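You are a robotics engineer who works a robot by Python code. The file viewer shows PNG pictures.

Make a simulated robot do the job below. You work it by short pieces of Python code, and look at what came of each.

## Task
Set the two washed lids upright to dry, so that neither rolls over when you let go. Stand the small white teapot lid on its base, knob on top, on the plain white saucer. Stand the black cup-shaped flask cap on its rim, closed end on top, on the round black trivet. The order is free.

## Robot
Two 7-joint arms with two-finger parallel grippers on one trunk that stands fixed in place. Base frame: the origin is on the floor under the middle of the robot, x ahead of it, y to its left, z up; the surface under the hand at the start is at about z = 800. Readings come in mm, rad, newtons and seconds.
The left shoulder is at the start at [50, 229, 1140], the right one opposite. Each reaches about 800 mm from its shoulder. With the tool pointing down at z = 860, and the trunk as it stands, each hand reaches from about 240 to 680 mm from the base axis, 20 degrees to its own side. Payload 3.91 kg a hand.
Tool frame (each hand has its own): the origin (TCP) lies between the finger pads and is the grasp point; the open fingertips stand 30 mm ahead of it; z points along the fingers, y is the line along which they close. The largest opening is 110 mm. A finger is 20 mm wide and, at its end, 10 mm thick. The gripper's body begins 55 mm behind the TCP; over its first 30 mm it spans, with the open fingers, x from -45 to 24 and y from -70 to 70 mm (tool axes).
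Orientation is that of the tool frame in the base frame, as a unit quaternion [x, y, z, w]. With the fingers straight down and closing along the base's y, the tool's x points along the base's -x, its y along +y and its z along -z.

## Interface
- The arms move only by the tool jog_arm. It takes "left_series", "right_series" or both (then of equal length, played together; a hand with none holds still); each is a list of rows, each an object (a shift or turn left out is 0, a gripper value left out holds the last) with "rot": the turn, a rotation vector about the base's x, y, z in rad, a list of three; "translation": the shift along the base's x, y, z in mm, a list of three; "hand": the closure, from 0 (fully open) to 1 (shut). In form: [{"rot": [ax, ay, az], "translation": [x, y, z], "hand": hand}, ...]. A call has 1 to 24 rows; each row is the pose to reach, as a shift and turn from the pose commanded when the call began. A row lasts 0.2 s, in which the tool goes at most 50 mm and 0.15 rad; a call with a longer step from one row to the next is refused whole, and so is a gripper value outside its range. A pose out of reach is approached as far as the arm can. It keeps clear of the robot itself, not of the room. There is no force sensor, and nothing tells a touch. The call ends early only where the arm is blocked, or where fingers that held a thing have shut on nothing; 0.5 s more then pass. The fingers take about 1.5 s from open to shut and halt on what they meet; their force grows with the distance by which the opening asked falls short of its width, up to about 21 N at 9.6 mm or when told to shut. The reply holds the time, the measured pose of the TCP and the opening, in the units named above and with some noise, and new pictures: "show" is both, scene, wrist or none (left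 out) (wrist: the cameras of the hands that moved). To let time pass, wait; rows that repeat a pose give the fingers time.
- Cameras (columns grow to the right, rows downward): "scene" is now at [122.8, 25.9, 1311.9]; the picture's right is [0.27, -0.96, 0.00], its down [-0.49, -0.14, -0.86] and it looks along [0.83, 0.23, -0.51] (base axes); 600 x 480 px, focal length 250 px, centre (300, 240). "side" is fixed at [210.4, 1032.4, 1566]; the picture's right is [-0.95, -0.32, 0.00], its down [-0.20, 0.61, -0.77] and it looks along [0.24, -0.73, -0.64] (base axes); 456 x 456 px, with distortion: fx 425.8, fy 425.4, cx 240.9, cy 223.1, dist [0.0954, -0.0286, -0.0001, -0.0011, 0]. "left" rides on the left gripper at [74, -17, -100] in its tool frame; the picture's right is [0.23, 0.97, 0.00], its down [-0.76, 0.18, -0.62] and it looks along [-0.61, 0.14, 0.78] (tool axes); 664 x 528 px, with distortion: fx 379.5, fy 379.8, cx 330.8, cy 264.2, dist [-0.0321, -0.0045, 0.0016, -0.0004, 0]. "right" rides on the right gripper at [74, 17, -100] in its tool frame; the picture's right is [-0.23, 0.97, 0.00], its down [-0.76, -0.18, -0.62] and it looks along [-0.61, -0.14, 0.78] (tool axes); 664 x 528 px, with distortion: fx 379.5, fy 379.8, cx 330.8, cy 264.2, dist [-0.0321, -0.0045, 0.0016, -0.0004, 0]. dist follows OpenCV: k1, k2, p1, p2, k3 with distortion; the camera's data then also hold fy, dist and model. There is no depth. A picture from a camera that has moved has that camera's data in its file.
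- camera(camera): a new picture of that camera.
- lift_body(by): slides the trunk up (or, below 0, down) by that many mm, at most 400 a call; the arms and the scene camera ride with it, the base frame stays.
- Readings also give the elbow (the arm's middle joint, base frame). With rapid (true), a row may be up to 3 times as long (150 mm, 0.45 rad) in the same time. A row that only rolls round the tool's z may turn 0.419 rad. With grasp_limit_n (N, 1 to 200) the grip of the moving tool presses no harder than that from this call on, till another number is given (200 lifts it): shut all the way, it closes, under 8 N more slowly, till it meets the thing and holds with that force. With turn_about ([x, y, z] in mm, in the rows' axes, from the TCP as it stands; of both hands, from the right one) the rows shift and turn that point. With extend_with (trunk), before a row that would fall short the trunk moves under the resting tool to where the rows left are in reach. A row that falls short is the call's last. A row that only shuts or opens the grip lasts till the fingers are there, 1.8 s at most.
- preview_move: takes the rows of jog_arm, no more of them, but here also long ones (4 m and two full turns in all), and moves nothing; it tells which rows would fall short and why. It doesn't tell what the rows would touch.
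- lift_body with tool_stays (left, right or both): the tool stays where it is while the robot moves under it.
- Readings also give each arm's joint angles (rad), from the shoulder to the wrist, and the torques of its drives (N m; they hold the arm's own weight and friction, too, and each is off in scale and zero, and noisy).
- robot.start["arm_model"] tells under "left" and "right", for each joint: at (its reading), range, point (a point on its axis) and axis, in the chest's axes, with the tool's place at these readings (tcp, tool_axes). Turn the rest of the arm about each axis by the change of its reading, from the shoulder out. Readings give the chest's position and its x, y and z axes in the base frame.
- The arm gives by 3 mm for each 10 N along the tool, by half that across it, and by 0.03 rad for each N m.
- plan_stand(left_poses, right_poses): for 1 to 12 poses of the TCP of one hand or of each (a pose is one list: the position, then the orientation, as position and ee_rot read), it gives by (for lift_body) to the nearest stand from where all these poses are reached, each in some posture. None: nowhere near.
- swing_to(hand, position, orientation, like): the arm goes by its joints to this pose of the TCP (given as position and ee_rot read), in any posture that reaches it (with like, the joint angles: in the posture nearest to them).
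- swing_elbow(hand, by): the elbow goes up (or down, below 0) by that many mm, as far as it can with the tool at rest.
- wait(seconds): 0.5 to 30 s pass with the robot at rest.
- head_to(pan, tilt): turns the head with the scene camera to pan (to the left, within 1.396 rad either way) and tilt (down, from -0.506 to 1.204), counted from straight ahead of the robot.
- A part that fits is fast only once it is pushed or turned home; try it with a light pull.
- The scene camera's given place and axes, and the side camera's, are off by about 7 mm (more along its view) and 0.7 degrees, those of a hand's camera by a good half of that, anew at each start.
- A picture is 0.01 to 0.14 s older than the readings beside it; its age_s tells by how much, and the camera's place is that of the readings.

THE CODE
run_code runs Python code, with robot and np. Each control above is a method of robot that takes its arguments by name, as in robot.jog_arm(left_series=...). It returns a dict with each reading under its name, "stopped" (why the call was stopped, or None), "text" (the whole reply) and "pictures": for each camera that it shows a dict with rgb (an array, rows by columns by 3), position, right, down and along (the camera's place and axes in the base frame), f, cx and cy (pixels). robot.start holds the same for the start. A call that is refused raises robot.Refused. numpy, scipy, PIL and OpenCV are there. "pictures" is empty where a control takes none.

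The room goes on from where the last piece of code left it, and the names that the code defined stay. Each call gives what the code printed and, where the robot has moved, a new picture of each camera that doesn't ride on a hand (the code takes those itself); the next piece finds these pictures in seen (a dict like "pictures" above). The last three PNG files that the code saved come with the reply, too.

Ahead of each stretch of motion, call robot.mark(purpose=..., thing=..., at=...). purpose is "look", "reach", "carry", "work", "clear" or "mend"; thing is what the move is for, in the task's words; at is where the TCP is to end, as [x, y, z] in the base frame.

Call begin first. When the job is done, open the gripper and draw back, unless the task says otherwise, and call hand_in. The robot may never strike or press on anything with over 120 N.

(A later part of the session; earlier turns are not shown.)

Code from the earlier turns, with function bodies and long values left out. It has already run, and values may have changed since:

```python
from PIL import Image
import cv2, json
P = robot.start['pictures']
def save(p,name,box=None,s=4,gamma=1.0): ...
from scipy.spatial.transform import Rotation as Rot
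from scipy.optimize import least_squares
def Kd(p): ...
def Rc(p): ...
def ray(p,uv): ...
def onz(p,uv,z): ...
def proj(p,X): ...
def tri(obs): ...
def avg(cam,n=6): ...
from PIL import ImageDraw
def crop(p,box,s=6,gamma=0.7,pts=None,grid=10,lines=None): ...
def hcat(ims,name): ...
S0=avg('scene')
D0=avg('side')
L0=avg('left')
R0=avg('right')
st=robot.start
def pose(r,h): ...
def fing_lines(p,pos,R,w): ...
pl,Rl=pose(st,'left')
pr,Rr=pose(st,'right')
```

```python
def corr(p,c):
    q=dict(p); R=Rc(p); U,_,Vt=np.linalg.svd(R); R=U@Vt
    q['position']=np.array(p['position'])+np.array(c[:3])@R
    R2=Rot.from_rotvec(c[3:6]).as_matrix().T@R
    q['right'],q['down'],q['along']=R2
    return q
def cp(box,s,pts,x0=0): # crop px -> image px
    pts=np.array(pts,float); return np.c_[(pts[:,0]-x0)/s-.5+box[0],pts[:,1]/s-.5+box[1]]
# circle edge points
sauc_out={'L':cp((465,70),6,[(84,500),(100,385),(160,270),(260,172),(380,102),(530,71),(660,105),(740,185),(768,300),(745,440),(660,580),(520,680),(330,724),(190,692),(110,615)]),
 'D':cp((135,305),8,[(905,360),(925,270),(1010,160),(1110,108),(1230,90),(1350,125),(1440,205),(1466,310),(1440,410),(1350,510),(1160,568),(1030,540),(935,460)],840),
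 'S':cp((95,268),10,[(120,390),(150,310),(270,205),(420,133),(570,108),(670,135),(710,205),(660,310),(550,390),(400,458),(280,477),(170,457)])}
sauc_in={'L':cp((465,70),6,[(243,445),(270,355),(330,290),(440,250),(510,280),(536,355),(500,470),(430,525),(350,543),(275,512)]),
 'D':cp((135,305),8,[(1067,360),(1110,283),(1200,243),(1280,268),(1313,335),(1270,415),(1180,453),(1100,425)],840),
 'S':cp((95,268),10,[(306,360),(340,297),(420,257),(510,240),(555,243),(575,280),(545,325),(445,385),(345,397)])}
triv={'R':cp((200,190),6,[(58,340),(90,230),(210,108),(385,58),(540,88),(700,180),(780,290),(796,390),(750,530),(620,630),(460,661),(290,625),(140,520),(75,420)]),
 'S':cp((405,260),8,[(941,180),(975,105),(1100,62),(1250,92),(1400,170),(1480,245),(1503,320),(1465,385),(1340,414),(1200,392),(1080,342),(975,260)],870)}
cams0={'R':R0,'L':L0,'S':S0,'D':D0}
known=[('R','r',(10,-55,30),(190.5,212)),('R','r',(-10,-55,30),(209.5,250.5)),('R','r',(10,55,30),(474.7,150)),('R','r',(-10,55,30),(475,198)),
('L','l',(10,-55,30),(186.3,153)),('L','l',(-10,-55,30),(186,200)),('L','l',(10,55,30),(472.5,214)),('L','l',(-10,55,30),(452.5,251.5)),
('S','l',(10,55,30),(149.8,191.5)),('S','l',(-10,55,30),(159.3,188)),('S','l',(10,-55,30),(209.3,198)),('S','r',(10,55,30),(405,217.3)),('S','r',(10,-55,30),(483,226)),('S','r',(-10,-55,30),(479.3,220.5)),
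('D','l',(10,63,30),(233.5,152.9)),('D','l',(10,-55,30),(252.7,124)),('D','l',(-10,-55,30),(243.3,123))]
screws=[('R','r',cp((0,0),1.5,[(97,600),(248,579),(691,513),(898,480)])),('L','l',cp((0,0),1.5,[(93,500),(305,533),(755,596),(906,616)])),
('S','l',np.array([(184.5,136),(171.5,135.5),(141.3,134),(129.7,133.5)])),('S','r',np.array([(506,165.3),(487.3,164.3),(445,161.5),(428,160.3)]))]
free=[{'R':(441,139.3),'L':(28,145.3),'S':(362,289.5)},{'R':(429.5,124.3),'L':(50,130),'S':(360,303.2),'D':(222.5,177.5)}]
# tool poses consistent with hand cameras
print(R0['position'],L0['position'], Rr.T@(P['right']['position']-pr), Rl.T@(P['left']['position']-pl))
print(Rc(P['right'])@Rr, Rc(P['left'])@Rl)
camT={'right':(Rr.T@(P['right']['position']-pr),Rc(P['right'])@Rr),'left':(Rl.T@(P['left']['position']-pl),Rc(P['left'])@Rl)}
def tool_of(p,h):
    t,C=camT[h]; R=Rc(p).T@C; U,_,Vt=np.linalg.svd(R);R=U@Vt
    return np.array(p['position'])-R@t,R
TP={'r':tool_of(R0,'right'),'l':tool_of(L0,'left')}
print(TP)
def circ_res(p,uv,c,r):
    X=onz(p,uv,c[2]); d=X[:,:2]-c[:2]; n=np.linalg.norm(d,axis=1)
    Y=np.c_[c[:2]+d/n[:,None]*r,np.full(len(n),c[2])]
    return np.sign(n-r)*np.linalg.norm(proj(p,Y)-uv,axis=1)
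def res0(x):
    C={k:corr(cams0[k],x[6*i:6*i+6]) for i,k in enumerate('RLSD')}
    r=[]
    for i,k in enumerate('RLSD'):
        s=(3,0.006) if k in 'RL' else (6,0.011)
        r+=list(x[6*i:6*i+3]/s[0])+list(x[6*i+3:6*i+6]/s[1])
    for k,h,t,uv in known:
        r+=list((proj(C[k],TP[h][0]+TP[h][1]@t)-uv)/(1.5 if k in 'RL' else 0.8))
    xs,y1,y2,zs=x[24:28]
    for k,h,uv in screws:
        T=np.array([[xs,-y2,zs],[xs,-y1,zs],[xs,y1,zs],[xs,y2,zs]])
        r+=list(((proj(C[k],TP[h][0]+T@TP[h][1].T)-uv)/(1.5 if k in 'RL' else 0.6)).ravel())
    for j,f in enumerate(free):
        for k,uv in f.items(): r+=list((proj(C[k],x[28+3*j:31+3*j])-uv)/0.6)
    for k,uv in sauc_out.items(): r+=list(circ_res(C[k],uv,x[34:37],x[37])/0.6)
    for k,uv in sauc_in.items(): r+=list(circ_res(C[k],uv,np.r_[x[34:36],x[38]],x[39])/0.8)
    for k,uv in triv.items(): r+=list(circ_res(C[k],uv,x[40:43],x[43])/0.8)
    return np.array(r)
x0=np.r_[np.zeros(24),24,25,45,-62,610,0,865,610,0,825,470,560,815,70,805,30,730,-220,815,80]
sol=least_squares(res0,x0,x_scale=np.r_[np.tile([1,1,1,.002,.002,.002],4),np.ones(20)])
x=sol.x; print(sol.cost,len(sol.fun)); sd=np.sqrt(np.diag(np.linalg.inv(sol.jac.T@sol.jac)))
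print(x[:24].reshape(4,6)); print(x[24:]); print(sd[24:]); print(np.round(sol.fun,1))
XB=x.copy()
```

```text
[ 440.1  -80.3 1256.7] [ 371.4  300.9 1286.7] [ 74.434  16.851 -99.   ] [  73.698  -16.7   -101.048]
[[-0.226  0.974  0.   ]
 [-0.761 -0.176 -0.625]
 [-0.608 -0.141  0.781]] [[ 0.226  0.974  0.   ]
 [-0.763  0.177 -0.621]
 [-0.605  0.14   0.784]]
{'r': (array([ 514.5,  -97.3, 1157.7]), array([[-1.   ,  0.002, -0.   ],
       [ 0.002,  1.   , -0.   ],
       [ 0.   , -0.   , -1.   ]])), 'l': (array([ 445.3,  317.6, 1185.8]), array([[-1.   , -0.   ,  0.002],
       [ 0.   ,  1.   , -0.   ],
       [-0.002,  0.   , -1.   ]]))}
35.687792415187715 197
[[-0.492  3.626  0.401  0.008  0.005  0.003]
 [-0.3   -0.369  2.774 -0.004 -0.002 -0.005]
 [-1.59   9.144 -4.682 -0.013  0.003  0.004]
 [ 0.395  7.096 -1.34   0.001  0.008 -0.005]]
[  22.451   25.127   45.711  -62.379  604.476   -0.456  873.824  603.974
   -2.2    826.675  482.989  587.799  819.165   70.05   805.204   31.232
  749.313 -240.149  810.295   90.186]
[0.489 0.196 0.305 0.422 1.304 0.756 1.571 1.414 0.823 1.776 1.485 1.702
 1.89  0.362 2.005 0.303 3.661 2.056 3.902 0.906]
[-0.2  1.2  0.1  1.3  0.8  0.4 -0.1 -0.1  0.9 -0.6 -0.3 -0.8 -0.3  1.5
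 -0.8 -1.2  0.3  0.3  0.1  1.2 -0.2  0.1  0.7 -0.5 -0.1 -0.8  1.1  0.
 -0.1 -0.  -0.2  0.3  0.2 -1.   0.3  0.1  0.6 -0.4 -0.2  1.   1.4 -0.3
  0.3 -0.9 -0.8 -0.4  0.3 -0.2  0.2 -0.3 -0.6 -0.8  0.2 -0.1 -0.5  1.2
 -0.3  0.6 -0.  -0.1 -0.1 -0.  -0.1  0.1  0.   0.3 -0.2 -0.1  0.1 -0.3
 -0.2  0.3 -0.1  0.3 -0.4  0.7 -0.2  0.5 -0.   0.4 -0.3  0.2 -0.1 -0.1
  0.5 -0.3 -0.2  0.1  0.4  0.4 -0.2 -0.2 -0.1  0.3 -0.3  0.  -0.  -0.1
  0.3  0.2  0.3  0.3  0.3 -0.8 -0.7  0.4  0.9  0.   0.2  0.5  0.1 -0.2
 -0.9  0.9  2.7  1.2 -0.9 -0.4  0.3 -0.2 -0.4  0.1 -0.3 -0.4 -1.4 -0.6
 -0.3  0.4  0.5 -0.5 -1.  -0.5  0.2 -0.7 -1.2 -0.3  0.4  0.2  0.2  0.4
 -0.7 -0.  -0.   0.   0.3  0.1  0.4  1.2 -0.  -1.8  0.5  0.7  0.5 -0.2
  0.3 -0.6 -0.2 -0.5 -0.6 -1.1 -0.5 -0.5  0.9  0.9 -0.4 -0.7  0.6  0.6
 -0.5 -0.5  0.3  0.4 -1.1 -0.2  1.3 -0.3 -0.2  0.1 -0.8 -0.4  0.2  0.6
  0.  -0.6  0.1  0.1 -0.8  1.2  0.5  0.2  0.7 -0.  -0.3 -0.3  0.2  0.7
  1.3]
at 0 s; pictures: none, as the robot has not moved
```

```python
CC={k:XB[6*i:6*i+6] for i,k in enumerate('RLSD')}
C={k:corr(cams0[k],CC[k]) for k in 'RLSD'}
def basis(n):
    n=n/np.linalg.norm(n); a=np.cross([0,0,1.],n)
    if np.linalg.norm(a)<1e-6: a=np.array([1.,0,0])
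    a/=np.linalg.norm(a); return a,np.cross(n,a)
def circle(c,n,r,N=120):
    a,b=basis(n); t=np.linspace(0,2*np.pi,N+1)
    return c+r*(np.outer(np.cos(t),a)+np.outer(np.sin(t),b))
def pdist(poly,uv):
    uv=np.array(uv,float);A=poly[:-1];B=poly[1:];d=B-A
    t=np.clip(((uv[:,None]-A)*d).sum(2)/((d*d).sum(1)+1e-12),0,1)
    D=np.linalg.norm(uv[:,None]-(A+t[...,None]*d),axis=2).min(1)
    s=np.array([-cv2.pointPolygonTest(poly.astype(np.float32),(float(u),float(v)),False) for u,v in uv])
    return D*s
def nvec(az,el): return np.array([np.cos(az)*np.cos(el),np.sin(az)*np.cos(el),np.sin(el)])
lid_in={'R':cp((495,90),6,[(1470,122),(1486,150),(1478,230),(1440,330),(1390,425),(1340,470),(1318,440),(1325,360),(1365,260),(1420,165)],1080),
'S':cp((295,262),12,[(118,315),(160,250),(230,185),(310,143),(345,155),(320,205),(250,270),(170,320),(135,330)]),
'D':cp((172,173),12,[(660,280),(680,205),(740,150),(810,131),(880,160),(917,240),(905,320),(850,385),(780,408),(705,380),(668,330)],540)}
lid_out={'R':cp((495,90),6,[(1440,54),(1470,66),(1385,95),(1330,160),(1285,230),(1255,310),(1243,400),(1247,460)],1080),
'S':cp((295,262),12,[(398,190),(380,240),(330,295),(250,350),(190,378),(135,383)]),
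'D':cp((172,173),12,[(643,280),(670,185),(730,128),(820,105),(900,125),(955,180),(972,260),(955,340),(880,425),(780,452),(700,425),(652,360)],540)}
knob={'R':(520,132),'S':(321,290.7)}
def resl(x):
    c=x[:3];n=nvec(x[3],x[4]);Ro,ri,hb,hk=x[5:9];r=[]
    for k in lid_in: r+=list(pdist(proj(C[k],circle(c-n*hb,n,ri)),lid_in[k]))
    for k in lid_out: r+=list(pdist(proj(C[k],circle(c,n,Ro)),lid_out[k]))
    for k in knob: r+=list(proj(C[k],c+n*hk)-knob[k])
    return np.array(r)
s=least_squares(resl,[660,125,825,-2.0,-0.8,34,28,8,20],x_scale=[1,1,1,.02,.02,1,1,1,1]);xl=s.x
print(xl,np.degrees(xl[3:5]),np.round(s.fun,1))
cl=xl[:3];nl=nvec(*xl[3:5]);print('n',nl,'lowest rim',circle(cl,nl,xl[5])[:,2].min(),'knob',cl+nl*xl[8])
def lidlines(p,c,n,Ro=xl[5],ri=xl[6],hb=xl[7],hk=xl[8]):
    return [(proj(p,circle(c,n,Ro)),'red'),(proj(p,circle(c-n*hb,n,ri)),'lime'),(proj(p,circle(c+n*hk,n,8)),'cyan')]
hcat([crop(S0,(295,262,340,307),12,lines=lidlines(C['S'],cl,nl)),crop(D0,(172,173,217,218),12,lines=lidlines(C['D'],cl,nl)),crop(R0,(495,90,585,180),6,lines=lidlines(C['R'],cl,nl))],'a.png')
# cap
from scipy.spatial import ConvexHull
def hull(uv):
    h=uv[ConvexHull(uv).vertices]; return np.r_[h,h[:1]]
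cap_sil={'R':cp((330,100),6,[(380,158),(250,192),(130,226),(86,265),(92,350),(110,460),(130,540),(170,574),(280,556),(420,533)]),
'S':cp((340,250),9,[(1215,301),(1300,318),(1390,340),(1418,370),(1425,440),(1415,520),(1380,577),(1290,563),(1180,545)],850),
'L':cp((0,100),5,[(5,73),(60,80),(110,87)]),'D':cp((180,115),8,[(1458,340),(1450,385),(1425,425)],1020)}
cap_rim={'L':cp((0,100),5,[(14,185),(30,140),(60,103),(105,87),(145,100),(163,120)]),'D':cp((180,115),8,[(1392,362),(1415,400),(1420,430),(1408,462),(1392,477)],1020),'S':cp((340,250),9,[(1170,490),(1180,420),(1192,360)],850)}
def capm(c,n,r0,r1,Lc): return np.r_[circle(c,n,r0),circle(c+n*(Lc-4),n,r1),circle(c+n*(Lc-1.2),n,r1-1.2),circle(c+n*Lc,n,r1-4)]
def resc(x):
    c=x[:3];n=nvec(x[3],x[4]);r=[]
    for k in cap_sil: r+=list(pdist(hull(proj(C[k],capm(c,n,*x[5:8]))),cap_sil[k]))
    for k in cap_rim: r+=list(pdist(proj(C[k],circle(c,n,x[5])),cap_rim[k]))
    r.append((x[4]+(x[5]-x[6])/x[7])/0.01)
    return np.array(r)
s=least_squares(resc,[640,-40,830,-1.57,0,32,30,62],x_scale=[1,1,1,.02,.02,1,1,1]);xc=s.x
print(xc,np.degrees(xc[3:5]),np.round(s.fun,1))
def caplines(p,c,n,r0=xc[5],r1=xc[6],Lc=xc[7]): return [(hull(proj(p,capm(c,n,r0,r1,Lc))),'red'),(proj(p,circle(c,n,r0)),'lime')]
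cc=xc[:3];nc=nvec(*xc[3:5])
# tin
tin_sil={'R':cp((330,100),6,[(500,113),(620,88),(720,73),(800,140),(880,235),(580,742),(750,715),(900,682),(520,680),(485,560)]),
'L':cp((0,100),5,[(210,95),(320,110),(430,135),(478,190),(502,340),(420,450),(250,608),(100,590),(10,572),(100,160)]),
'S':cp((340,250),9,[(970,80),(1080,88),(1180,105),(1213,150),(1213,250),(930,200),(912,380),(903,500),(1000,543),(1100,558)],850),
'D':cp((180,115),8,[(1146,310),(1170,255),(1220,209),(1300,218),(1158,450),(1250,577),(1330,588),(1385,520)],1020)}
def tinm(x):
    cx,cy,yaw,w,d,z0,z1=x;rr=11;pts=[]
    for i,(sx,sy) in enumerate([(1,1),(-1,1),(-1,-1),(1,-1)]):
        for t in np.linspace(0,np.pi/2,8)+i*np.pi/2: pts.append([sx*(w/2-rr)+rr*np.cos(t),sy*(d/2-rr)+rr*np.sin(t)])
    pts=np.array(pts)@np.array([[np.cos(yaw),np.sin(yaw)],[-np.sin(yaw),np.cos(yaw)]])+[cx,cy]
    return np.r_[np.c_[pts,np.full(32,z0)],np.c_[pts,np.full(32,z1)]]
s=least_squares(lambda x:np.concatenate([pdist(hull(proj(C[k],tinm(x))),tin_sil[k]) for k in tin_sil]),[640,0,0,72,72,800,905],x_scale=[1,1,.02,1,1,1,1]);xt=s.x
print('tin',xt,np.round(s.fun,1))
tl=lambda p:[(hull(proj(p,tinm(xt))),'yellow')]
hcat([crop(R0,(330,100,500,235),5,lines=caplines(C['R'],cc,nc)+tl(C['R'])),crop(S0,(340,250,415,325),9,lines=caplines(C['S'],cc,nc)+tl(C['S']))],'b.png')
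```

```text
[647.096 122.781 829.488  -1.753  -0.834  43.963  32.877   9.077  25.278] [-100.457  -47.799] [ 0.2 -0.8 -0.7 -1.1 -0.5 -0.3 -0.5  0.1 -0.5 -0.4  0.9  0.2  0.3  0.1
 -0.6 -0.6 -0.7 -0.3  0.4  0.8  1.   0.8  0.8  0.5 -0.1 -0.   0.1  0.2
  0.3  0.6 -0.6  0.8 -0.9  0.4  1.8  1.7 -0.1 -1.6 -0.7  0.4  0.6  0.2
 -0.1 -0.6  0.2  0.9  0.8  0.2  0.  -0.  -0.4 -0.5 -0.6 -0.5 -0.1  0.2
 -0.3  1.   0.7 -0.7]
n [-0.122 -0.661 -0.741] lowest rim 799.9564933150701 knob [644.014 106.083 810.763]
[629.761 -35.337 837.627  -1.545  -0.038  36.104  33.428  66.007] [-88.519  -2.2  ] [-0.6 -0.1 -0.1 -0.7 -0.3  0.4  0.8 -0.   0.   0.1 -0.   0.2  0.  -0.5
 -0.3 -0.  -0.  -0.3 -0.4  0.7  0.8  0.8  0.1 -0.6 -1.  -1.2 -0.4  0.5
  0.9  0.3 -0.7  0.9  0.4  0.1 -0.7 -1.2  0.2 -0.   0.6  0.2]
tin [639.986  -0.441  -0.     71.285  73.497 798.04  917.257] [ 1.   0.7 -0.3 -0.4 -0.8 -0.4 -0.1 -0.7  0.7 -0.7  0.2  1.2  0.7  0.2
  0.7  0.6  0.7 -0.3 -0.6 -0.9 -0.5 -0.2 -0.4 -0.2  0.1  0.7  0.1 -0.6
 -0.7 -1.2  0.6  1.7  1.9  2.   0.3 -2.6 -2.  -0.4]
at 0 s; pictures: a.png, b.png
```

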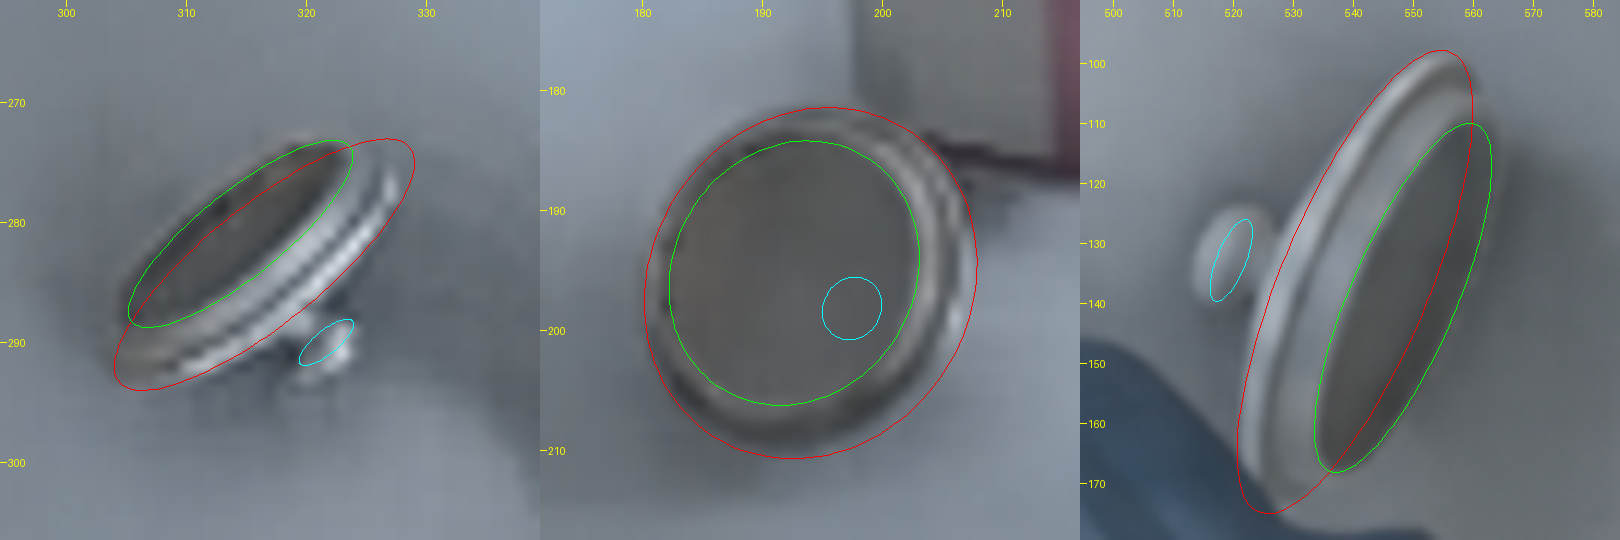

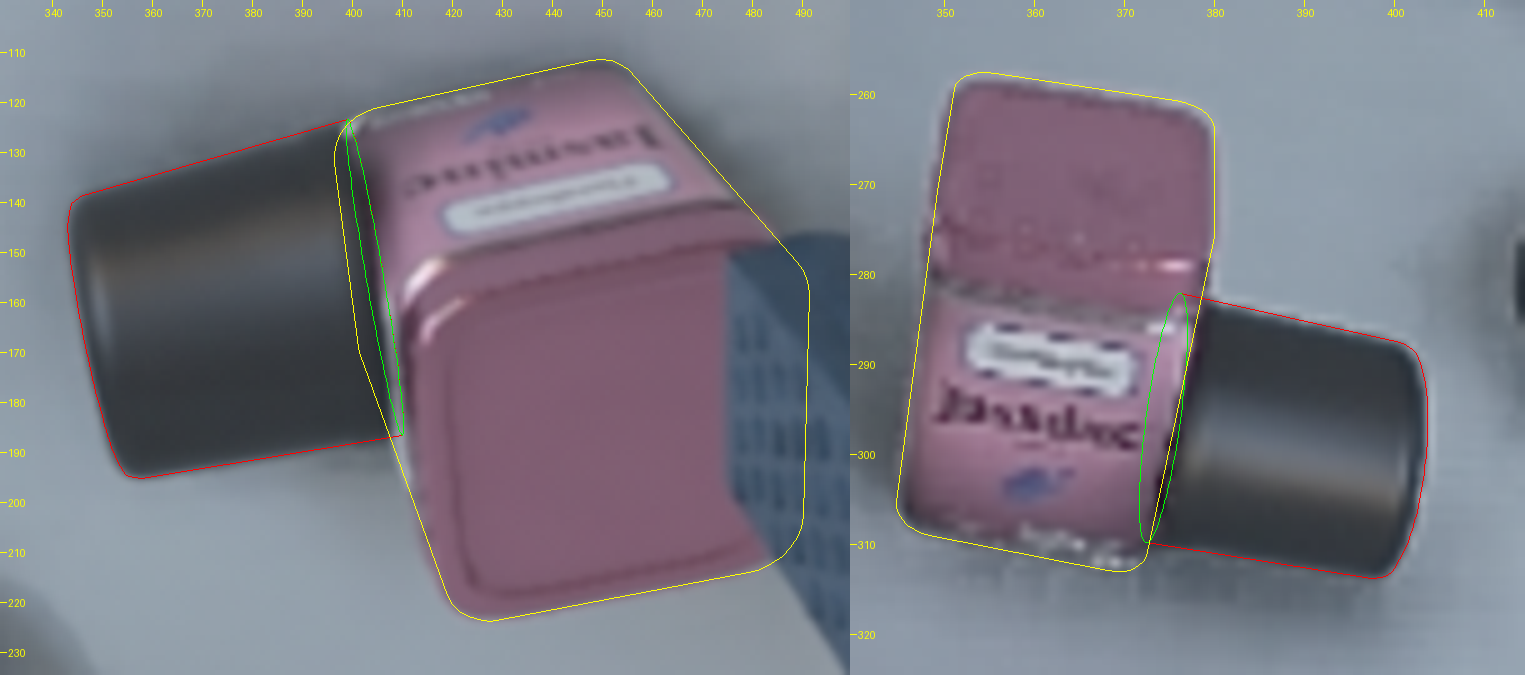

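```python
AM=robot.start['arm_model']
def fk(h,q,chest=np.array([0,0,1139.]),full=False):
    m=AM[h];R=np.eye(3);t=np.zeros(3);pts=[];axs=[]
    for i in range(7):
        p=np.array(m['point'][i]);a=np.array(m['axis'][i]);a=a/np.linalg.norm(a)
        pts.append(R@p+t+chest);axs.append(R@a)
        Ri=Rot.from_rotvec(a*(q[i]-m['at'][i])).as_matrix()
        t=R@(p-Ri@p)+t;R=R@Ri
    P_=R@m['tcp']+t+chest;RR=R@np.array(m['tool_axes']).T
    return (P_,RR,np.array(pts),np.array(axs)) if full else (P_,RR)
def boxpts(x,y,z,st=6):
    g=[np.linspace(a,b,max(2,int(abs(b-a)/st)+1)) for a,b in (x,y,z)]
    G=np.array(np.meshgrid(*g,indexing='ij')).reshape(3,-1).T
    m=np.zeros(len(G),bool)
    for i,(a,b) in enumerate((x,y,z)): m|=np.isclose(G[:,i],a)|np.isclose(G[:,i],b)
    return G[m]
def grip_pts(h,w):
    f=np.concatenate([boxpts((-10,10),(s*w/2,s*(w/2+10)),(5,30),4) for s in(-1,1)]+[boxpts((-10,10),(s*w/2,s*(w/2+15)),(-55,5),5) for s in(-1,1)])
    b=np.r_[boxpts((-45,24),(-58,58),(-105,-55)),boxpts((-15,15),(-70,70),(-70,-45)),boxpts((-38,38),(-38,38),(-230,-105),12)]
    cy=17 if h=='right' else -17
    c=boxpts((50,105),(cy-22,cy+22),(-145,-85),8)
    return f,b,c
def dbox(X,lo,hi):
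    d=np.maximum(lo-X,X-hi); return (np.linalg.norm(np.maximum(d,0),axis=1)+np.minimum(d.max(1),0)).min()
TIN=(np.array([604,-38,790.]),np.array([676,37,918.]))
hl=np.cross([0,0,1.],nl);hl/=np.linalg.norm(hl);ul=np.cross(nl,hl);print(hl,ul)
f,b,c=grip_pts('right',102)
def lidgrasp(phi,beta,sg,d=22,cl=cl,nl=nl,psi=0):
    hl=np.cross([0,0,1.],nl);hl/=np.linalg.norm(hl);ul=np.cross(nl,hl)
    y=np.cos(phi)*hl+np.sin(phi)*ul; y=np.cos(psi)*y+np.sin(psi)*nl
    z0=np.array([0,0,-1.]);z0-=y*(z0@y);z0/=np.linalg.norm(z0)
    z=Rot.from_rotvec(y*beta).apply(z0); y=y*sg
    R=np.c_[np.cross(y,z),y,z]; return cl-d*z,R
for sg in (1,-1):
  for phi in (15,20,25,30,35):
    for beta in (10,15,20,25,30,35):
        p,R=lidgrasp(np.radians(phi),np.radians(beta),sg)
        w=p-190*R[:,2]; dxy=np.linalg.norm(w[:2]-[50,-228])
        if dxy<612: print(sg,phi,beta,'reach %.0f wz %.0f'%(dxy,w[2]),'table %.1f'%((f@R.T+p)[:,2].min()-800),'tin body %.0f cam %.0f'%(dbox(b@R.T+p,*TIN),dbox(c@R.T+p,*TIN)),'x',R[:,0],'n_tool',R.T@nl)
```

```text
[ 0.983 -0.181  0.   ] [-0.134 -0.728  0.672]
1 15 25 reach 602 wz 1019 table 7.6 tin body -6 cam 86 x [0.267 0.869 0.416] n_tool [-0.915 -0.     0.403]
1 15 30 reach 591 wz 1010 table 7.1 tin body -14 cam 78 x [0.239 0.837 0.492] n_tool [-0.947 -0.     0.322]
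1 15 35 reach 580 wz 1001 table 6.8 tin body -20 cam 68 x [0.21  0.798 0.565] n_tool [-0.971 -0.     0.238]
1 20 20 reach 607 wz 1023 table 4.8 tin body 1 cam 97 x [0.334 0.882 0.333] n_tool [-0.87   0.     0.493]
1 20 25 reach 594 wz 1016 table 4.3 tin body -5 cam 89 x [0.303 0.86  0.411] n_tool [-0.909  0.     0.416]
1 20 30 reach 582 wz 1008 table 3.9 tin body -11 cam 80 x [0.27  0.831 0.487] n_tool [-0.942  0.     0.335]
1 20 35 reach 570 wz 999 table 3.5 tin body -19 cam 71 x [0.234 0.796 0.558] n_tool [-0.968  0.     0.251]
1 25 20 reach 602 wz 1021 table 1.7 tin body 4 cam 99 x [0.378 0.866 0.328] n_tool [-0.861  0.     0.509]
1 25 25 reach 588 wz 1014 table 1.2 tin body -3 cam 91 x [0.342 0.848 0.405] n_tool [-0.902  0.     0.432]
1 25 30 reach 575 wz 1006 table 0.7 tin body -9 cam 83 x [0.303 0.824 0.479] n_tool [-0.936  0.     0.352]
1 25 35 reach 563 wz 996 table 0.4 tin body -17 cam 74 x [0.262 0.793 0.55 ] n_tool [-0.963  0.     0.269]
1 30 20 reach 599 wz 1017 table -1.3 tin body 7 cam 102 x [0.425 0.846 0.322] n_tool [-0.849  0.     0.528]
1 30 25 reach 584 wz 1010 table -1.8 tin body 0 cam 95 x [0.384 0.833 0.398] n_tool [-0.892  0.     0.452]
1 30 30 reach 570 wz 1002 table -2.2 tin body -7 cam 86 x [0.34  0.814 0.471] n_tool [-0.928  0.     0.372]
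1 30 35 reach 558 wz 993 table -2.6 tin body -13 cam 78 x [0.293 0.789 0.54 ] n_tool [-0.957  0.     0.29 ]
1 35 20 reach 598 wz 1013 table -4.1 tin body 12 cam 106 x [0.473 0.823 0.316] n_tool [-0.835  0.     0.55 ]
1 35 25 reach 583 wz 1007 table -4.6 tin body 4 cam 98 x [0.428 0.815 0.39 ] n_tool [-0.88   0.     0.476]
1 35 30 reach 568 wz 999 table -5.0 tin body -3 cam 91 x [0.38  0.802 0.461] n_tool [-0.918  0.     0.397]
1 35 35 reach 555 wz 990 table -5.4 tin body -9 cam 82 x [0.328 0.782 0.529] n_tool [-0.949  0.     0.316]
-1 15 25 reach 602 wz 1019 table 7.6 tin body 10 cam 0 x [-0.267 -0.869 -0.416] n_tool [0.915 0.    0.403]
-1 15 30 reach 591 wz 1010 table 7.1 tin body 2 cam -1 x [-0.239 -0.837 -0.492] n_tool [0.947 0.    0.322]
-1 15 35 reach 580 wz 1001 table 6.8 tin body -5 cam -0 x [-0.21  -0.798 -0.565] n_tool [0.971 0.    0.238]
-1 20 20 reach 607 wz 1023 table 4.8 tin body 20 cam 12 x [-0.334 -0.882 -0.333] n_tool [ 0.87  -0.     0.493]
-1 20 25 reach 594 wz 1016 table 4.3 tin body 12 cam 10 x [-0.303 -0.86  -0.411] n_tool [ 0.909 -0.     0.416]
-1 20 30 reach 582 wz 1008 table 3.9 tin body 4 cam 9 x [-0.27  -0.831 -0.487] n_tool [ 0.942 -0.     0.335]
-1 20 35 reach 570 wz 999 table 3.5 tin body -3 cam 9 x [-0.234 -0.796 -0.558] n_tool [ 0.968 -0.     0.251]
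-1 25 20 reach 602 wz 1021 table 1.7 tin body 23 cam 22 x [-0.378 -0.866 -0.328] n_tool [ 0.861 -0.     0.509]
-1 25 25 reach 588 wz 1014 table 1.2 tin body 15 cam 21 x [-0.342 -0.848 -0.405] n_tool [ 0.902 -0.     0.432]
-1 25 30 reach 575 wz 1006 table 0.7 tin body 7 cam 19 x [-0.303 -0.824 -0.479] n_tool [ 0.936 -0.     0.352]
-1 25 35 reach 563 wz 996 table 0.4 tin body -0 cam 18 x [-0.262 -0.793 -0.55 ] n_tool [ 0.963 -0.     0.269]
-1 30 20 reach 599 wz 1017 table -1.3 tin body 25 cam 33 x [-0.425 -0.846 -0.322] n_tool [ 0.849 -0.     0.528]
-1 30 25 reach 584 wz 1010 table -1.8 tin body 18 cam 31 x [-0.384 -0.833 -0.398] n_tool [ 0.892 -0.     0.452]
-1 30 30 reach 570 wz 1002 table -2.2 tin body 10 cam 30 x [-0.34  -0.814 -0.471] n_tool [ 0.928 -0.     0.372]
-1 30 35 reach 558 wz 993 table -2.6 tin body 2 cam 28 x [-0.293 -0.789 -0.54 ] n_tool [ 0.957 -0.     0.29 ]
-1 35 20 reach 598 wz 1013 table -4.1 tin body 29 cam 44 x [-0.473 -0.823 -0.316] n_tool [ 0.835 -0.     0.55 ]
-1 35 25 reach 583 wz 1007 table -4.6 tin body 22 cam 42 x [-0.428 -0.815 -0.39 ] n_tool [ 0.88  -0.     0.476]
-1 35 30 reach 568 wz 999 table -5.0 tin body 15 cam 40 x [-0.38  -0.802 -0.461] n_tool [ 0.918 -0.     0.397]
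-1 35 35 reach 555 wz 990 table -5.4 tin body 7 cam 38 x [-0.328 -0.782 -0.529] n_tool [ 0.949 -0.     0.316]
at 0 s; pictures: none, as the robot has not moved
```

```python
def boxlines(p,pos,R,x,y,z,col):
    V=np.array([[a,b_,c_] for a in x for b_ in y for c_ in z]);out=[]
    for i in range(8):
        for j in range(i+1,8):
            if (V[i]!=V[j]).sum()==1: out.append((proj(p,V[[i,j]]@R.T+pos),col))
    return out
def gl(p,h):
    pos,R=TP[h];cy=17 if h=='r' else -17
    t,Cc=camT['right' if h=='r' else 'left']
    return boxlines(p,pos,R,(-45,24),(-58,58),(-105,-55),'red')+boxlines(p,pos+R@t,R@Cc.T,(-13,13),(-13,13),(-35,0),'lime')
hcat([crop(S0,(85,40,235,170),5,0.5,lines=gl(C['S'],'l')),crop(S0,(400,50,550,190),5,0.5,lines=gl(C['S'],'r'))],'a.png')
hcat([crop(D0,(200,10,320,130),7,0.5,lines=gl(C['D'],'l')+gl(C['D'],'r')),crop(D0,(200,10,320,130),7,0.5)],'b.png')
```

```text
at 0 s; pictures: a.png, b.png
```

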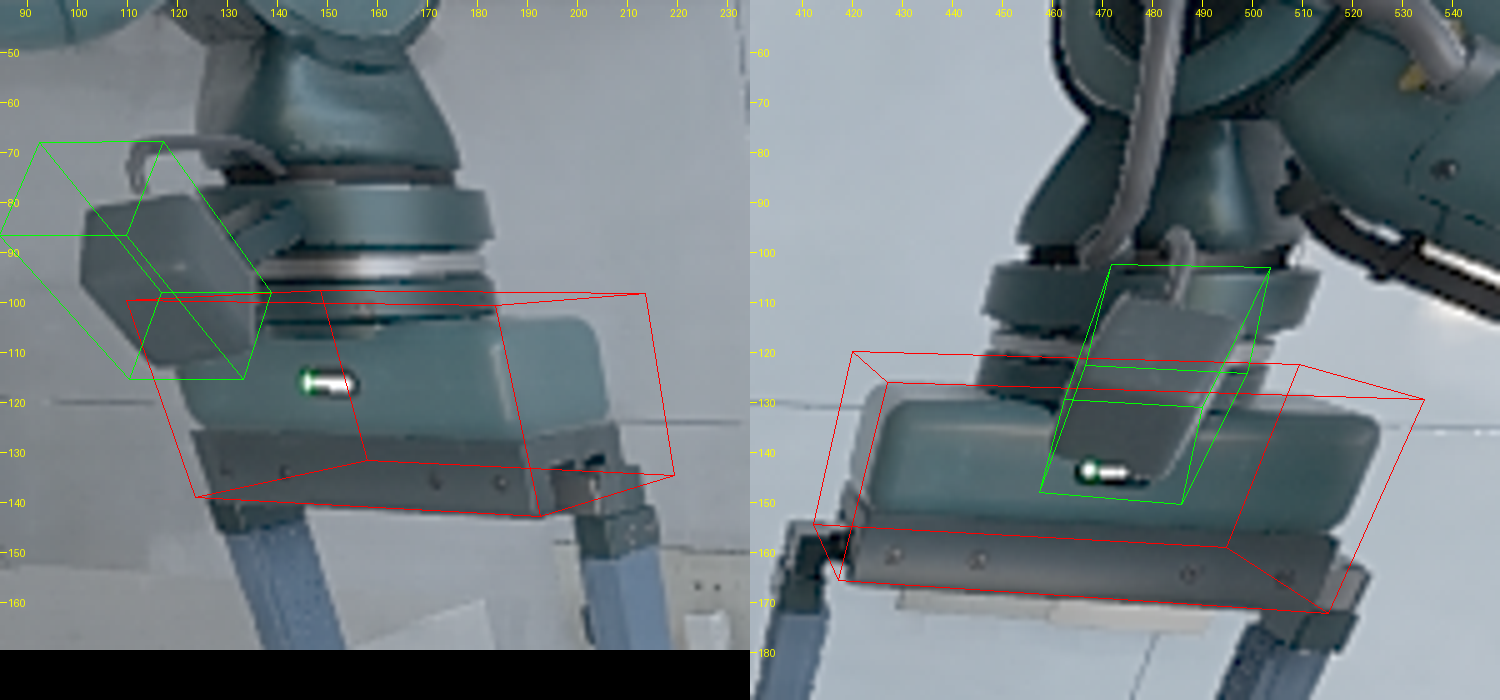

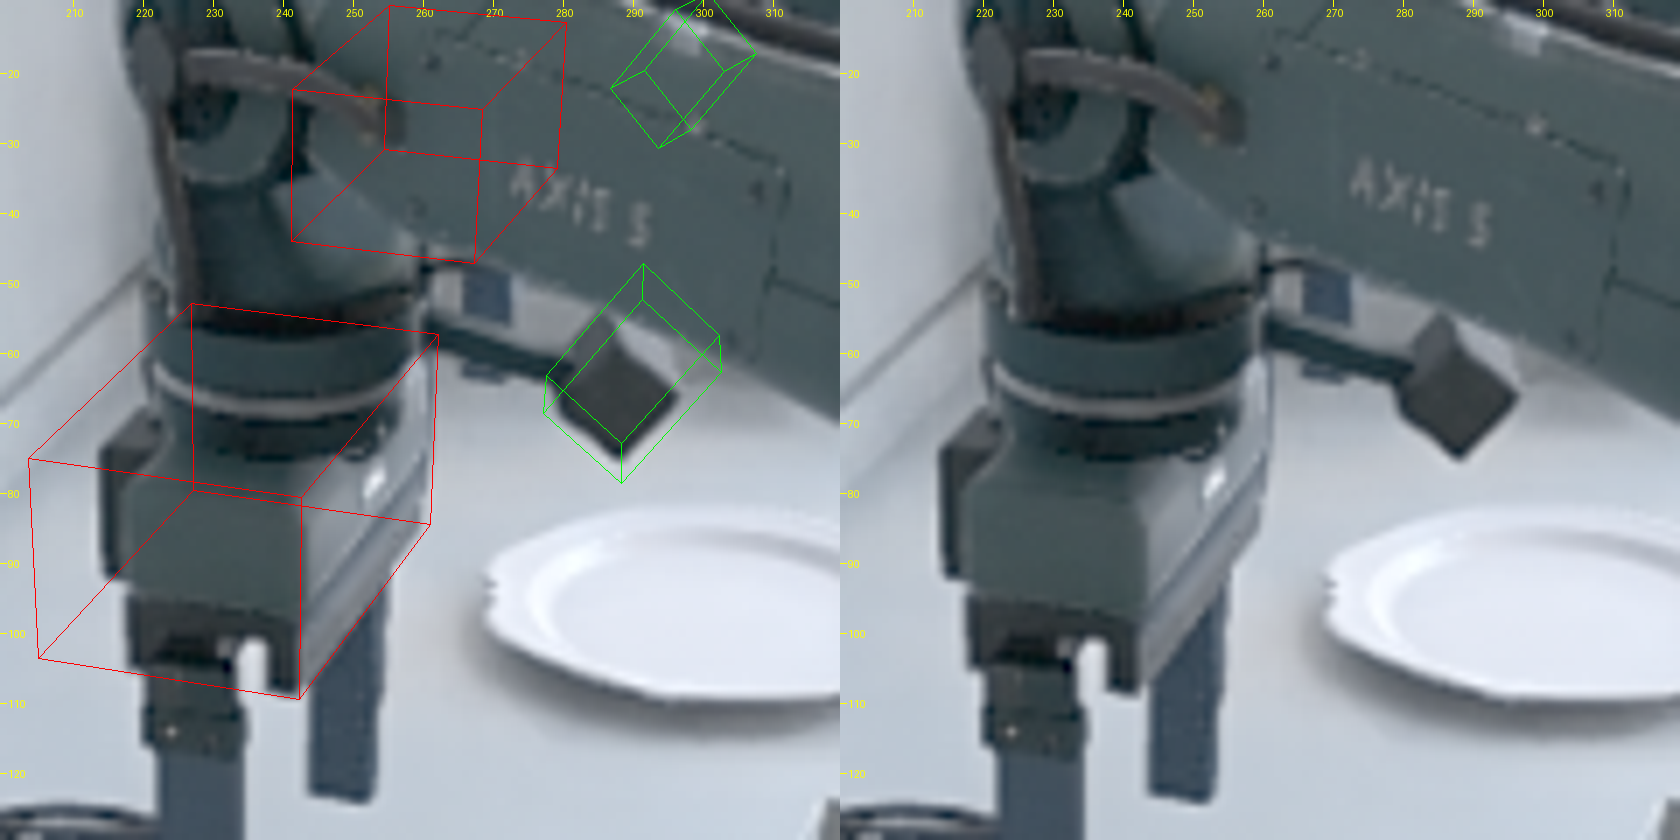

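```python
def grip_pts(h,w):
    f=np.concatenate([boxpts((-10,10),(s*w/2,s*(w/2+10)),(5,30),4) for s in(-1,1)]+[boxpts((-10,10),(s*w/2,s*(w/2+15)),(-55,5),5) for s in(-1,1)])
    b=np.r_[boxpts((-25,25),(-58,58),(-105,-55)),boxpts((-45,-24),(-35,35),(-105,-55)),boxpts((-15,15),(-w/2-15,w/2+15),(-70,-45)),boxpts((-35,35),(-35,35),(-230,-105),12)]
    t,Cc=camT[h]
    c=boxpts((-14,14),(-14,14),(-26,2),5)@Cc+t
    return f,b,c
def mkR(z,x=None,y=None):
    z=np.array(z,float);z/=np.linalg.norm(z)
    if x is not None:
        x=np.array(x,float);x-=z*(x@z);x/=np.linalg.norm(x);return np.c_[x,np.cross(z,x),z]
    y=np.array(y,float);y-=z*(y@z);y/=np.linalg.norm(y);return np.c_[np.cross(y,z),y,z]
def pq(p,R): return [float(v) for v in list(p)+list(Rot.from_matrix(R).as_quat())]
f,b,c=grip_pts('right',102)
for sg in (1,-1):
  for phi,beta in [(15,22),(15,25),(15,28),(20,20),(20,23),(20,25),(20,28)]:
    p,R=lidgrasp(np.radians(phi),np.radians(beta),sg)
    w=p-190*R[:,2]; dxy=np.linalg.norm(w[:2]-[50,-228])
    r=robot.plan_stand(right_poses=[pq(p,R),pq(p-80*R[:,2],R)])
    print(sg,phi,beta,'reach %.0f wz %.0f'%(dxy,w[2]),'table %.1f'%((f@R.T+p)[:,2].min()-800),'tin body %.0f cam %.0f'%(dbox(b@R.T+p,*TIN),dbox(c@R.T+p,*TIN)),r['text'])
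for sg in (1,-1):
    R=mkR([0,1,-1],x=np.array([0,1,1])*sg);print(robot.plan_stand(right_poses=[pq([630,-88,845],R)])['text'])
    R=mkR([1,0,-1],x=np.array([-1,0,-1])*sg);print(robot.plan_stand(right_poses=[pq([741,-240,867],R)])['text'])
for t in (0,10,20):
    a=np.radians(t);z=[np.sin(a)*.77,np.sin(a)*.64,-np.cos(a)]
    R=mkR(z,x=[-1,0,0]);print(robot.plan_stand(left_poses=[pq([483,588,864],R)])['text'])
```

```text
1 15 22 reach 609 wz 1023 table 7.9 tin body 2 cam 107 by: None
1 15 25 reach 602 wz 1019 table 7.6 tin body -2 cam 101 by: None
1 15 28 reach 595 wz 1014 table 7.3 tin body -6 cam 95 by: None
1 20 20 reach 607 wz 1023 table 4.8 tin body 9 cam 113 by: None
1 20 23 reach 599 wz 1019 table 4.5 tin body 4 cam 108 by: None
1 20 25 reach 594 wz 1016 table 4.3 tin body 1 cam 104 by: None
1 20 28 reach 586 wz 1012 table 4.0 tin body -3 cam 98 by: None
-1 15 22 reach 609 wz 1023 table 7.9 tin body 14 cam 13 by: None
-1 15 25 reach 602 wz 1019 table 7.6 tin body 9 cam 14 by: None
-1 15 28 reach 595 wz 1014 table 7.3 tin body 5 cam 14 by: None
-1 20 20 reach 607 wz 1023 table 4.8 tin body 19 cam 24 by: None
-1 20 23 reach 599 wz 1019 table 4.5 tin body 15 cam 24 by: None
-1 20 25 reach 594 wz 1016 table 4.3 tin body 11 cam 25 by: None
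-1 20 28 reach 586 wz 1012 table 4.0 tin body 6 cam 25 by: None
by: None
by: -100.0
by: None
by: -100.0
by: -100.0
by: -100.0
by: -100.0
at 0 s; pictures: scene, side
```

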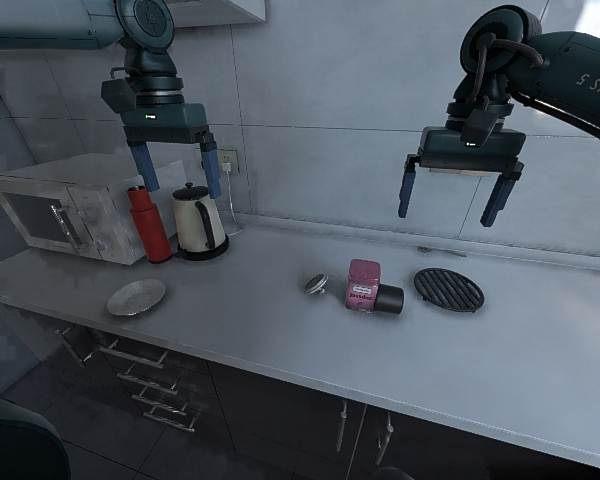

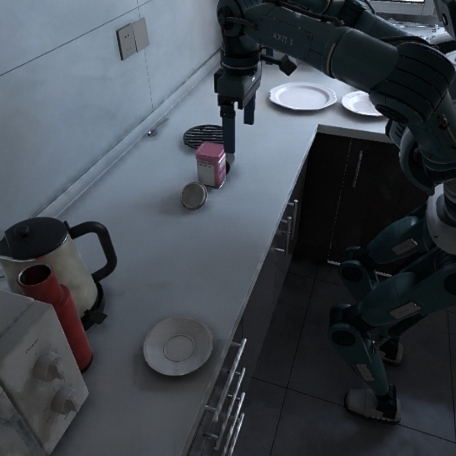

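```python
def ik(h,p,R,q0,cz=1139.,it=60,limits=True,center=0.0):
    q=np.array(q0,float);rg=np.array(AM[h]['range']);ch=np.array([0.5,0,cz])
    for k in range(it):
        P_,RR,pts,axs=fk(h,q,ch,True)
        e=np.r_[(p-P_)/300,Rot.from_matrix(R@RR.T).as_rotvec()]
        if np.linalg.norm(e)<1e-4 and (center==0 or k>10): break
        J=np.r_[np.cross(axs,P_-pts).T/300,axs.T]
        Ji=J.T@np.linalg.inv(J@J.T+1e-3*np.eye(6))
        dq=Ji@e
        if center:
            u=(q-rg.mean(1))/(np.diff(rg)[:,0]/2); dq+=(np.eye(7)-np.linalg.pinv(J)@J)@(-center*u**5)*(k<10)
        m=np.abs(dq).max(); q+=dq*min(1,0.4/max(m,1e-9))
        if limits:q=np.clip(q,rg[:,0],rg[:,1])
    return q,np.linalg.norm(e)
def margin(h,q):
    rg=np.array(AM[h]['range']);return np.minimum(q-rg[:,0],rg[:,1]-q)
rng=np.random.default_rng(0)
def allik(h,p,R,cz,n=40):
    rg=np.array(AM[h]['range']);out=[]
    for i in range(n):
        q,e=ik(h,p,R,rng.uniform(rg[:,0],rg[:,1]),cz,40,center=0.3)
        if e<2e-3: out.append(q)
    out.sort(key=lambda q:-margin(h,q).min());return out
def show(h,p,R,cz,k=5,n=40):
    o=allik(h,np.array(p,float),R,cz,n);print(len(o),'solutions')
    for q in o[:k]: print('  ',np.round(q,2),'m %.2f'%margin(h,q).min(),'elbow',np.round(fk(h,q,np.array([0,0,cz]),True)[2][3]))
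import time;t0=time.time()
for sg in (1,-1):
    p,R=lidgrasp(np.radians(20),np.radians(25),sg);print('lid',sg);show('right',p,R,1016)
    print(robot.plan_stand(right_poses=[pq(p,R)])['text'])
    row={'translation':list(p-pr),'rot':list(Rot.from_matrix(R@Rr.T).as_rotvec())}
    print(robot.preview_move(right_series=[row])['text'])
for sg in (1,-1):
    print('cap',sg);R=mkR([0,1,-1],x=np.array([0,1,1])*sg);show('right',[630,-88,845],R,1039)
    R=mkR([1,0,-1],x=np.array([-1,0,-1])*sg);show('right',[741,-240,867],R,1039)
print(time.time()-t0)
```

```text
lid 1
10 solutions
   [ 1.58 -0.21 -1.58  0.61 -1.64  1.08 -0.33] m 0.19 elbow [ 349. -145. 1017.]
   [ 1.53 -0.21 -1.44  0.61 -1.79  1.13 -0.34] m 0.19 elbow [ 349. -144. 1006.]
   [ 1.62 -0.21 -1.71  0.61 -1.5   1.04 -0.33] m 0.19 elbow [ 349. -144. 1028.]
   [ 1.64 -0.22 -1.79  0.61  1.72 -1.01  2.8 ] m 0.18 elbow [ 348. -143. 1034.]
   [ 1.45 -0.23 -1.21  0.61 -2.03  1.21 -0.37] m 0.17 elbow [ 346. -140.  987.]
by: None
every row is in reach
lid -1
10 solutions
   [ 1.57 -0.21 -1.58  0.61 -1.64  1.08  2.81] m 0.19 elbow [ 349. -145. 1017.]
   [ 1.5  -0.22 -1.37  0.61 -1.86  1.16  2.79] m 0.19 elbow [ 348. -143. 1000.]
   [ 1.68 -0.23 -1.89  0.61  1.83 -0.98 -0.35] m 0.18 elbow [ 347. -141. 1042.]
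   [ 1.45 -0.23 -1.2   0.61 -2.03  1.21  2.77] m 0.17 elbow [ 346. -140.  987.]
   [ 1.74 -0.25 -2.08  0.61  2.06 -0.92 -0.38] m 0.15 elbow [ 343. -135. 1056.]
by: None
right hand would fall short: row 1 (row 1: joint 7 at its end (1 is at the shoulder); short by 95.0 mm and 0.297 rad; another posture of the arm reaches the last pose; with extend_with the robot looks for a place from which the rows are in reach)
cap 1
22 solutions
   [ 1.47  0.36 -1.56  0.75 -0.85  1.23 -1.35] m 0.71 elbow [ 346. -318. 1008.]
   [ 1.4   0.35 -1.37  0.75 -1.03  1.28 -1.31] m 0.71 elbow [ 344. -317.  992.]
   [ 1.43  0.35 -1.48  0.75  2.21 -1.25  1.81] m 0.65 elbow [ 345. -318. 1000.]
   [ 1.32  0.32 -1.13  0.75 -1.25  1.36 -1.27] m 0.65 elbow [ 342. -310.  971.]
   [ 1.31  0.32 -1.11  0.75 -1.27  1.37 -1.27] m 0.64 elbow [ 342. -310.  970.]
19 solutions
   [ 1.17  0.37 -0.78  0.98  0.6  -1.09  0.39] m 0.77 elbow [ 326. -329.  937.]
   [ 1.61  0.49 -1.8   0.98  1.22 -0.75  0.72] m 0.77 elbow [ 333. -358. 1045.]
   [ 1.63  0.48 -1.85  0.98  1.26 -0.73  0.73] m 0.71 elbow [ 333. -356. 1051.]
   [ 1.64  0.48 -1.87  0.98 -1.87  0.72 -2.41] m 0.59 elbow [ 333. -356. 1052.]
   [ 1.69  0.47 -1.98  0.98  1.35 -0.67  0.75] m 0.58 elbow [ 334. -352. 1065.]
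cap -1
17 solutions
   [ 1.44  0.35 -1.49  0.75 -0.92  1.25  1.81] m 0.71 elbow [ 345. -318. 1002.]
   [ 1.33  0.33 -1.19  0.75 -1.2   1.34  1.86] m 0.67 elbow [ 343. -312.  976.]
   [ 1.33  0.33 -1.19  0.75  1.94 -1.34 -1.28] m 0.67 elbow [ 343. -312.  976.]
   [ 1.28  0.31 -1.03  0.75 -1.35  1.4   1.88] m 0.61 elbow [ 341. -306.  963.]
   [ 1.63  0.32 -2.05  0.75 -0.37  1.13  1.64] m 0.52 elbow [ 350. -309. 1049.]
22 solutions
   [ 1.6   0.49 -1.79  0.98 -1.92  0.75  0.72] m 0.78 elbow [ 333. -358. 1044.]
   [ 1.41  0.49 -1.36  0.98 -2.18  0.91  0.61] m 0.68 elbow [ 330. -358.  997.]
   [ 1.37  0.48 -1.27  0.98 -2.23  0.94  0.58] m 0.63 elbow [ 329. -356.  988.]
   [ 1.33  0.47 -1.19  0.98 -2.28  0.97  0.55] m 0.58 elbow [ 328. -353.  978.]
   [ 1.29  0.45 -1.09  0.98 -2.34  1.    0.52] m 0.52 elbow [ 328. -349.  968.]
2.7222347259521484
at 0 s; pictures: scene, side
```

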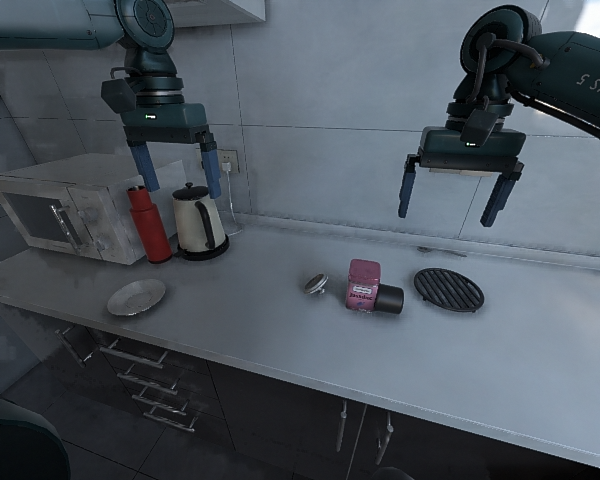

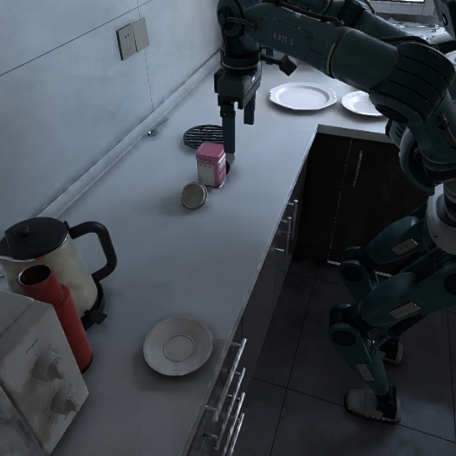

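```python
from scipy.spatial.transform import Slerp
# back protrusion of gripper, from side camera
pos,R=TP['l']
for uv in [(214.5,74),(215,92),(221.5,69)]:
    v=R.T@ray(C['D'],uv);o=R.T@(C['D']['position']-pos);print(o+v*(-45-o[0])/v[0])
def dense(poses,blend=0.5,N=400):
    # poses: list of (p,R); polyline with rounded corners
    d=[max(np.linalg.norm(b[0]-a[0])/50,np.linalg.norm(Rot.from_matrix(b[1]@a[1].T).as_rotvec())/0.15,1e-3) for a,b in zip(poses,poses[1:])]
    def lerp(a,b,t): return a[0]+(b[0]-a[0])*t, Rot.from_rotvec(Rot.from_matrix(b[1]@a[1].T).as_rotvec()*t).as_matrix()@a[1]
    out=[];cur=poses[0]
    for i in range(1,len(poses)):
        if i<len(poses)-1:
            r=blend*min(d[i-1],d[i]); r0=r; r1=r
            if d[i]>d[i-1]: r1=min(2*r,blend*d[i])
            else: r0=min(2*r,blend*d[i-1])
            A=lerp(poses[i],poses[i-1],r0/d[i-1]);B=lerp(poses[i],poses[i+1],r1/d[i])
            out+=[lerp(cur,A,t) for t in np.linspace(0,1,20)]
            out+=[lerp(lerp(A,poses[i],t),lerp(poses[i],B,t),t) for t in np.linspace(0,1,20)];cur=B
        else: out+=[lerp(cur,poses[i],t) for t in np.linspace(0,1,20)]
    s=np.r_[0,np.cumsum([max(np.linalg.norm(b[0]-a[0])/50,np.linalg.norm(Rot.from_matrix(b[1]@a[1].T).as_rotvec())/0.15)+1e-7 for a,b in zip(out,out[1:])])]
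    Pp=np.array([o[0] for o in out]);sl=Slerp(s,Rot.from_matrix([o[1] for o in out]))
    return s[-1],lambda u:(np.array([np.interp(u*s[-1],s,Pp[:,k]) for k in range(3)]),sl(min(u*s[-1],s[-1])).as_matrix())
def prof(n,a=2,b=3):
    v=np.array([min(1,(i+1)/(a+1),(n-i)/(b+1)) for i in range(n)]);return np.cumsum(v)/v.sum()
def plan(h,way,speed=0.7,n=None,blend=0.5,start=None):
    Ls,fn=dense([start or CMD[h]]+[(np.array(p,float),R) for p,R in way],blend)
    if n is None:
        n=3
        while np.diff(np.r_[0,prof(n)]).max()*Ls>speed: n+=1
    return [fn(u) for u in prof(n)]
def rows(h,path,hand=None):
    p0,R0_=CMD[h];out=[]
    for i,(p,R) in enumerate(path):
        r={'translation':[float(v) for v in p-p0],'rot':[float(v) for v in Rot.from_matrix(R@R0_.T).as_rotvec()]}
        if hand is not None: r['hand']=float(hand[i] if np.ndim(hand) else hand)
        out.append(r)
    return out
def status(r,hs=('left','right')):
    print('t',r['t'],'stopped',r['stopped'],'chest',r['chest position'])
    for h in hs:
        p,R=pose(r,h);print(h,p,'err',p-CMD[h][0],Rot.from_matrix(R@CMD[h][1].T).as_rotvec(),'w',r[h+'_gripper_width'],'\n  q',r[h+'_joint angles'],'tau',r[h+'_joint torques'],'elbow',r[h+'_elbow'])
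def go(left=None,right=None,lh=None,rh=None,**kw):
    a={}
    if left is not None:a['left_series']=rows('left',left,lh)
    if right is not None:a['right_series']=rows('right',right,rh)
    r=robot.jog_arm(**a,**kw)
    global last;last=r
    if left is not None:CMD['left']=left[-1]
    if right is not None:CMD['right']=right[-1]
    status(r,[h for h,v in(('left',left),('right',right)) if v is not None])
    if r['stopped']: print(r['text'])
    return r
def W(w): return 1-w/110
Rd=mkR([0,0,-1],x=[-1,0,0])
CMD={'left':(pl.copy(),Rd),'right':(pr.copy(),Rd)}
def simq(h,path,q,cz):
    for p,R in path:
        q,e=ik(h,p,R,q,cz,center=0.02);print(np.round(p),np.round(q,2),'e %.3f m %.2f'%(e,margin(h,q).min()),np.round(fk(h,q,np.array([0,0,cz]),True)[2][3]))
    return q
def capgrasp(cc,nc,al=np.radians(45),s=43,d=12):
    y=np.cross([0,0,1.],nc);y/=np.linalg.norm(y);up=np.cross(nc,y)
    z=-nc*np.sin(al)-up*np.cos(al);R=mkR(z,y=y);return cc+nc*s-d*z,R
pg,Rg=capgrasp(cc,nc);print(pg,Rg)
Rp=mkR([1,0,-1],x=[-1,0,-1]);pp=np.array([741,-240,867.])
pL,RL=lidgrasp(np.radians(20),np.radians(22),1)
seq=[(pg-70*Rg[:,2],Rg),(pg,Rg),(pg+[0,-30,50],Rg),(pp+[0,0,50],Rp),(pp,Rp),(pp-80*Rp[:,2],Rp),(pL-130*RL[:,2],RL),(pL,RL)]
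print(robot.preview_move(right_series=rows('right',seq))['text'])
```

```text
[-45.      8.095 -89.126]
[-45.      8.477 -56.425]
[-45.    -27.984 -85.634]
[631.1   -87.093 844.13 ] [[-0.018  1.    -0.019]
 [ 0.679  0.026  0.733]
 [ 0.734 -0.    -0.679]]
every row is in reach
at 0 s; pictures: scene, side
```

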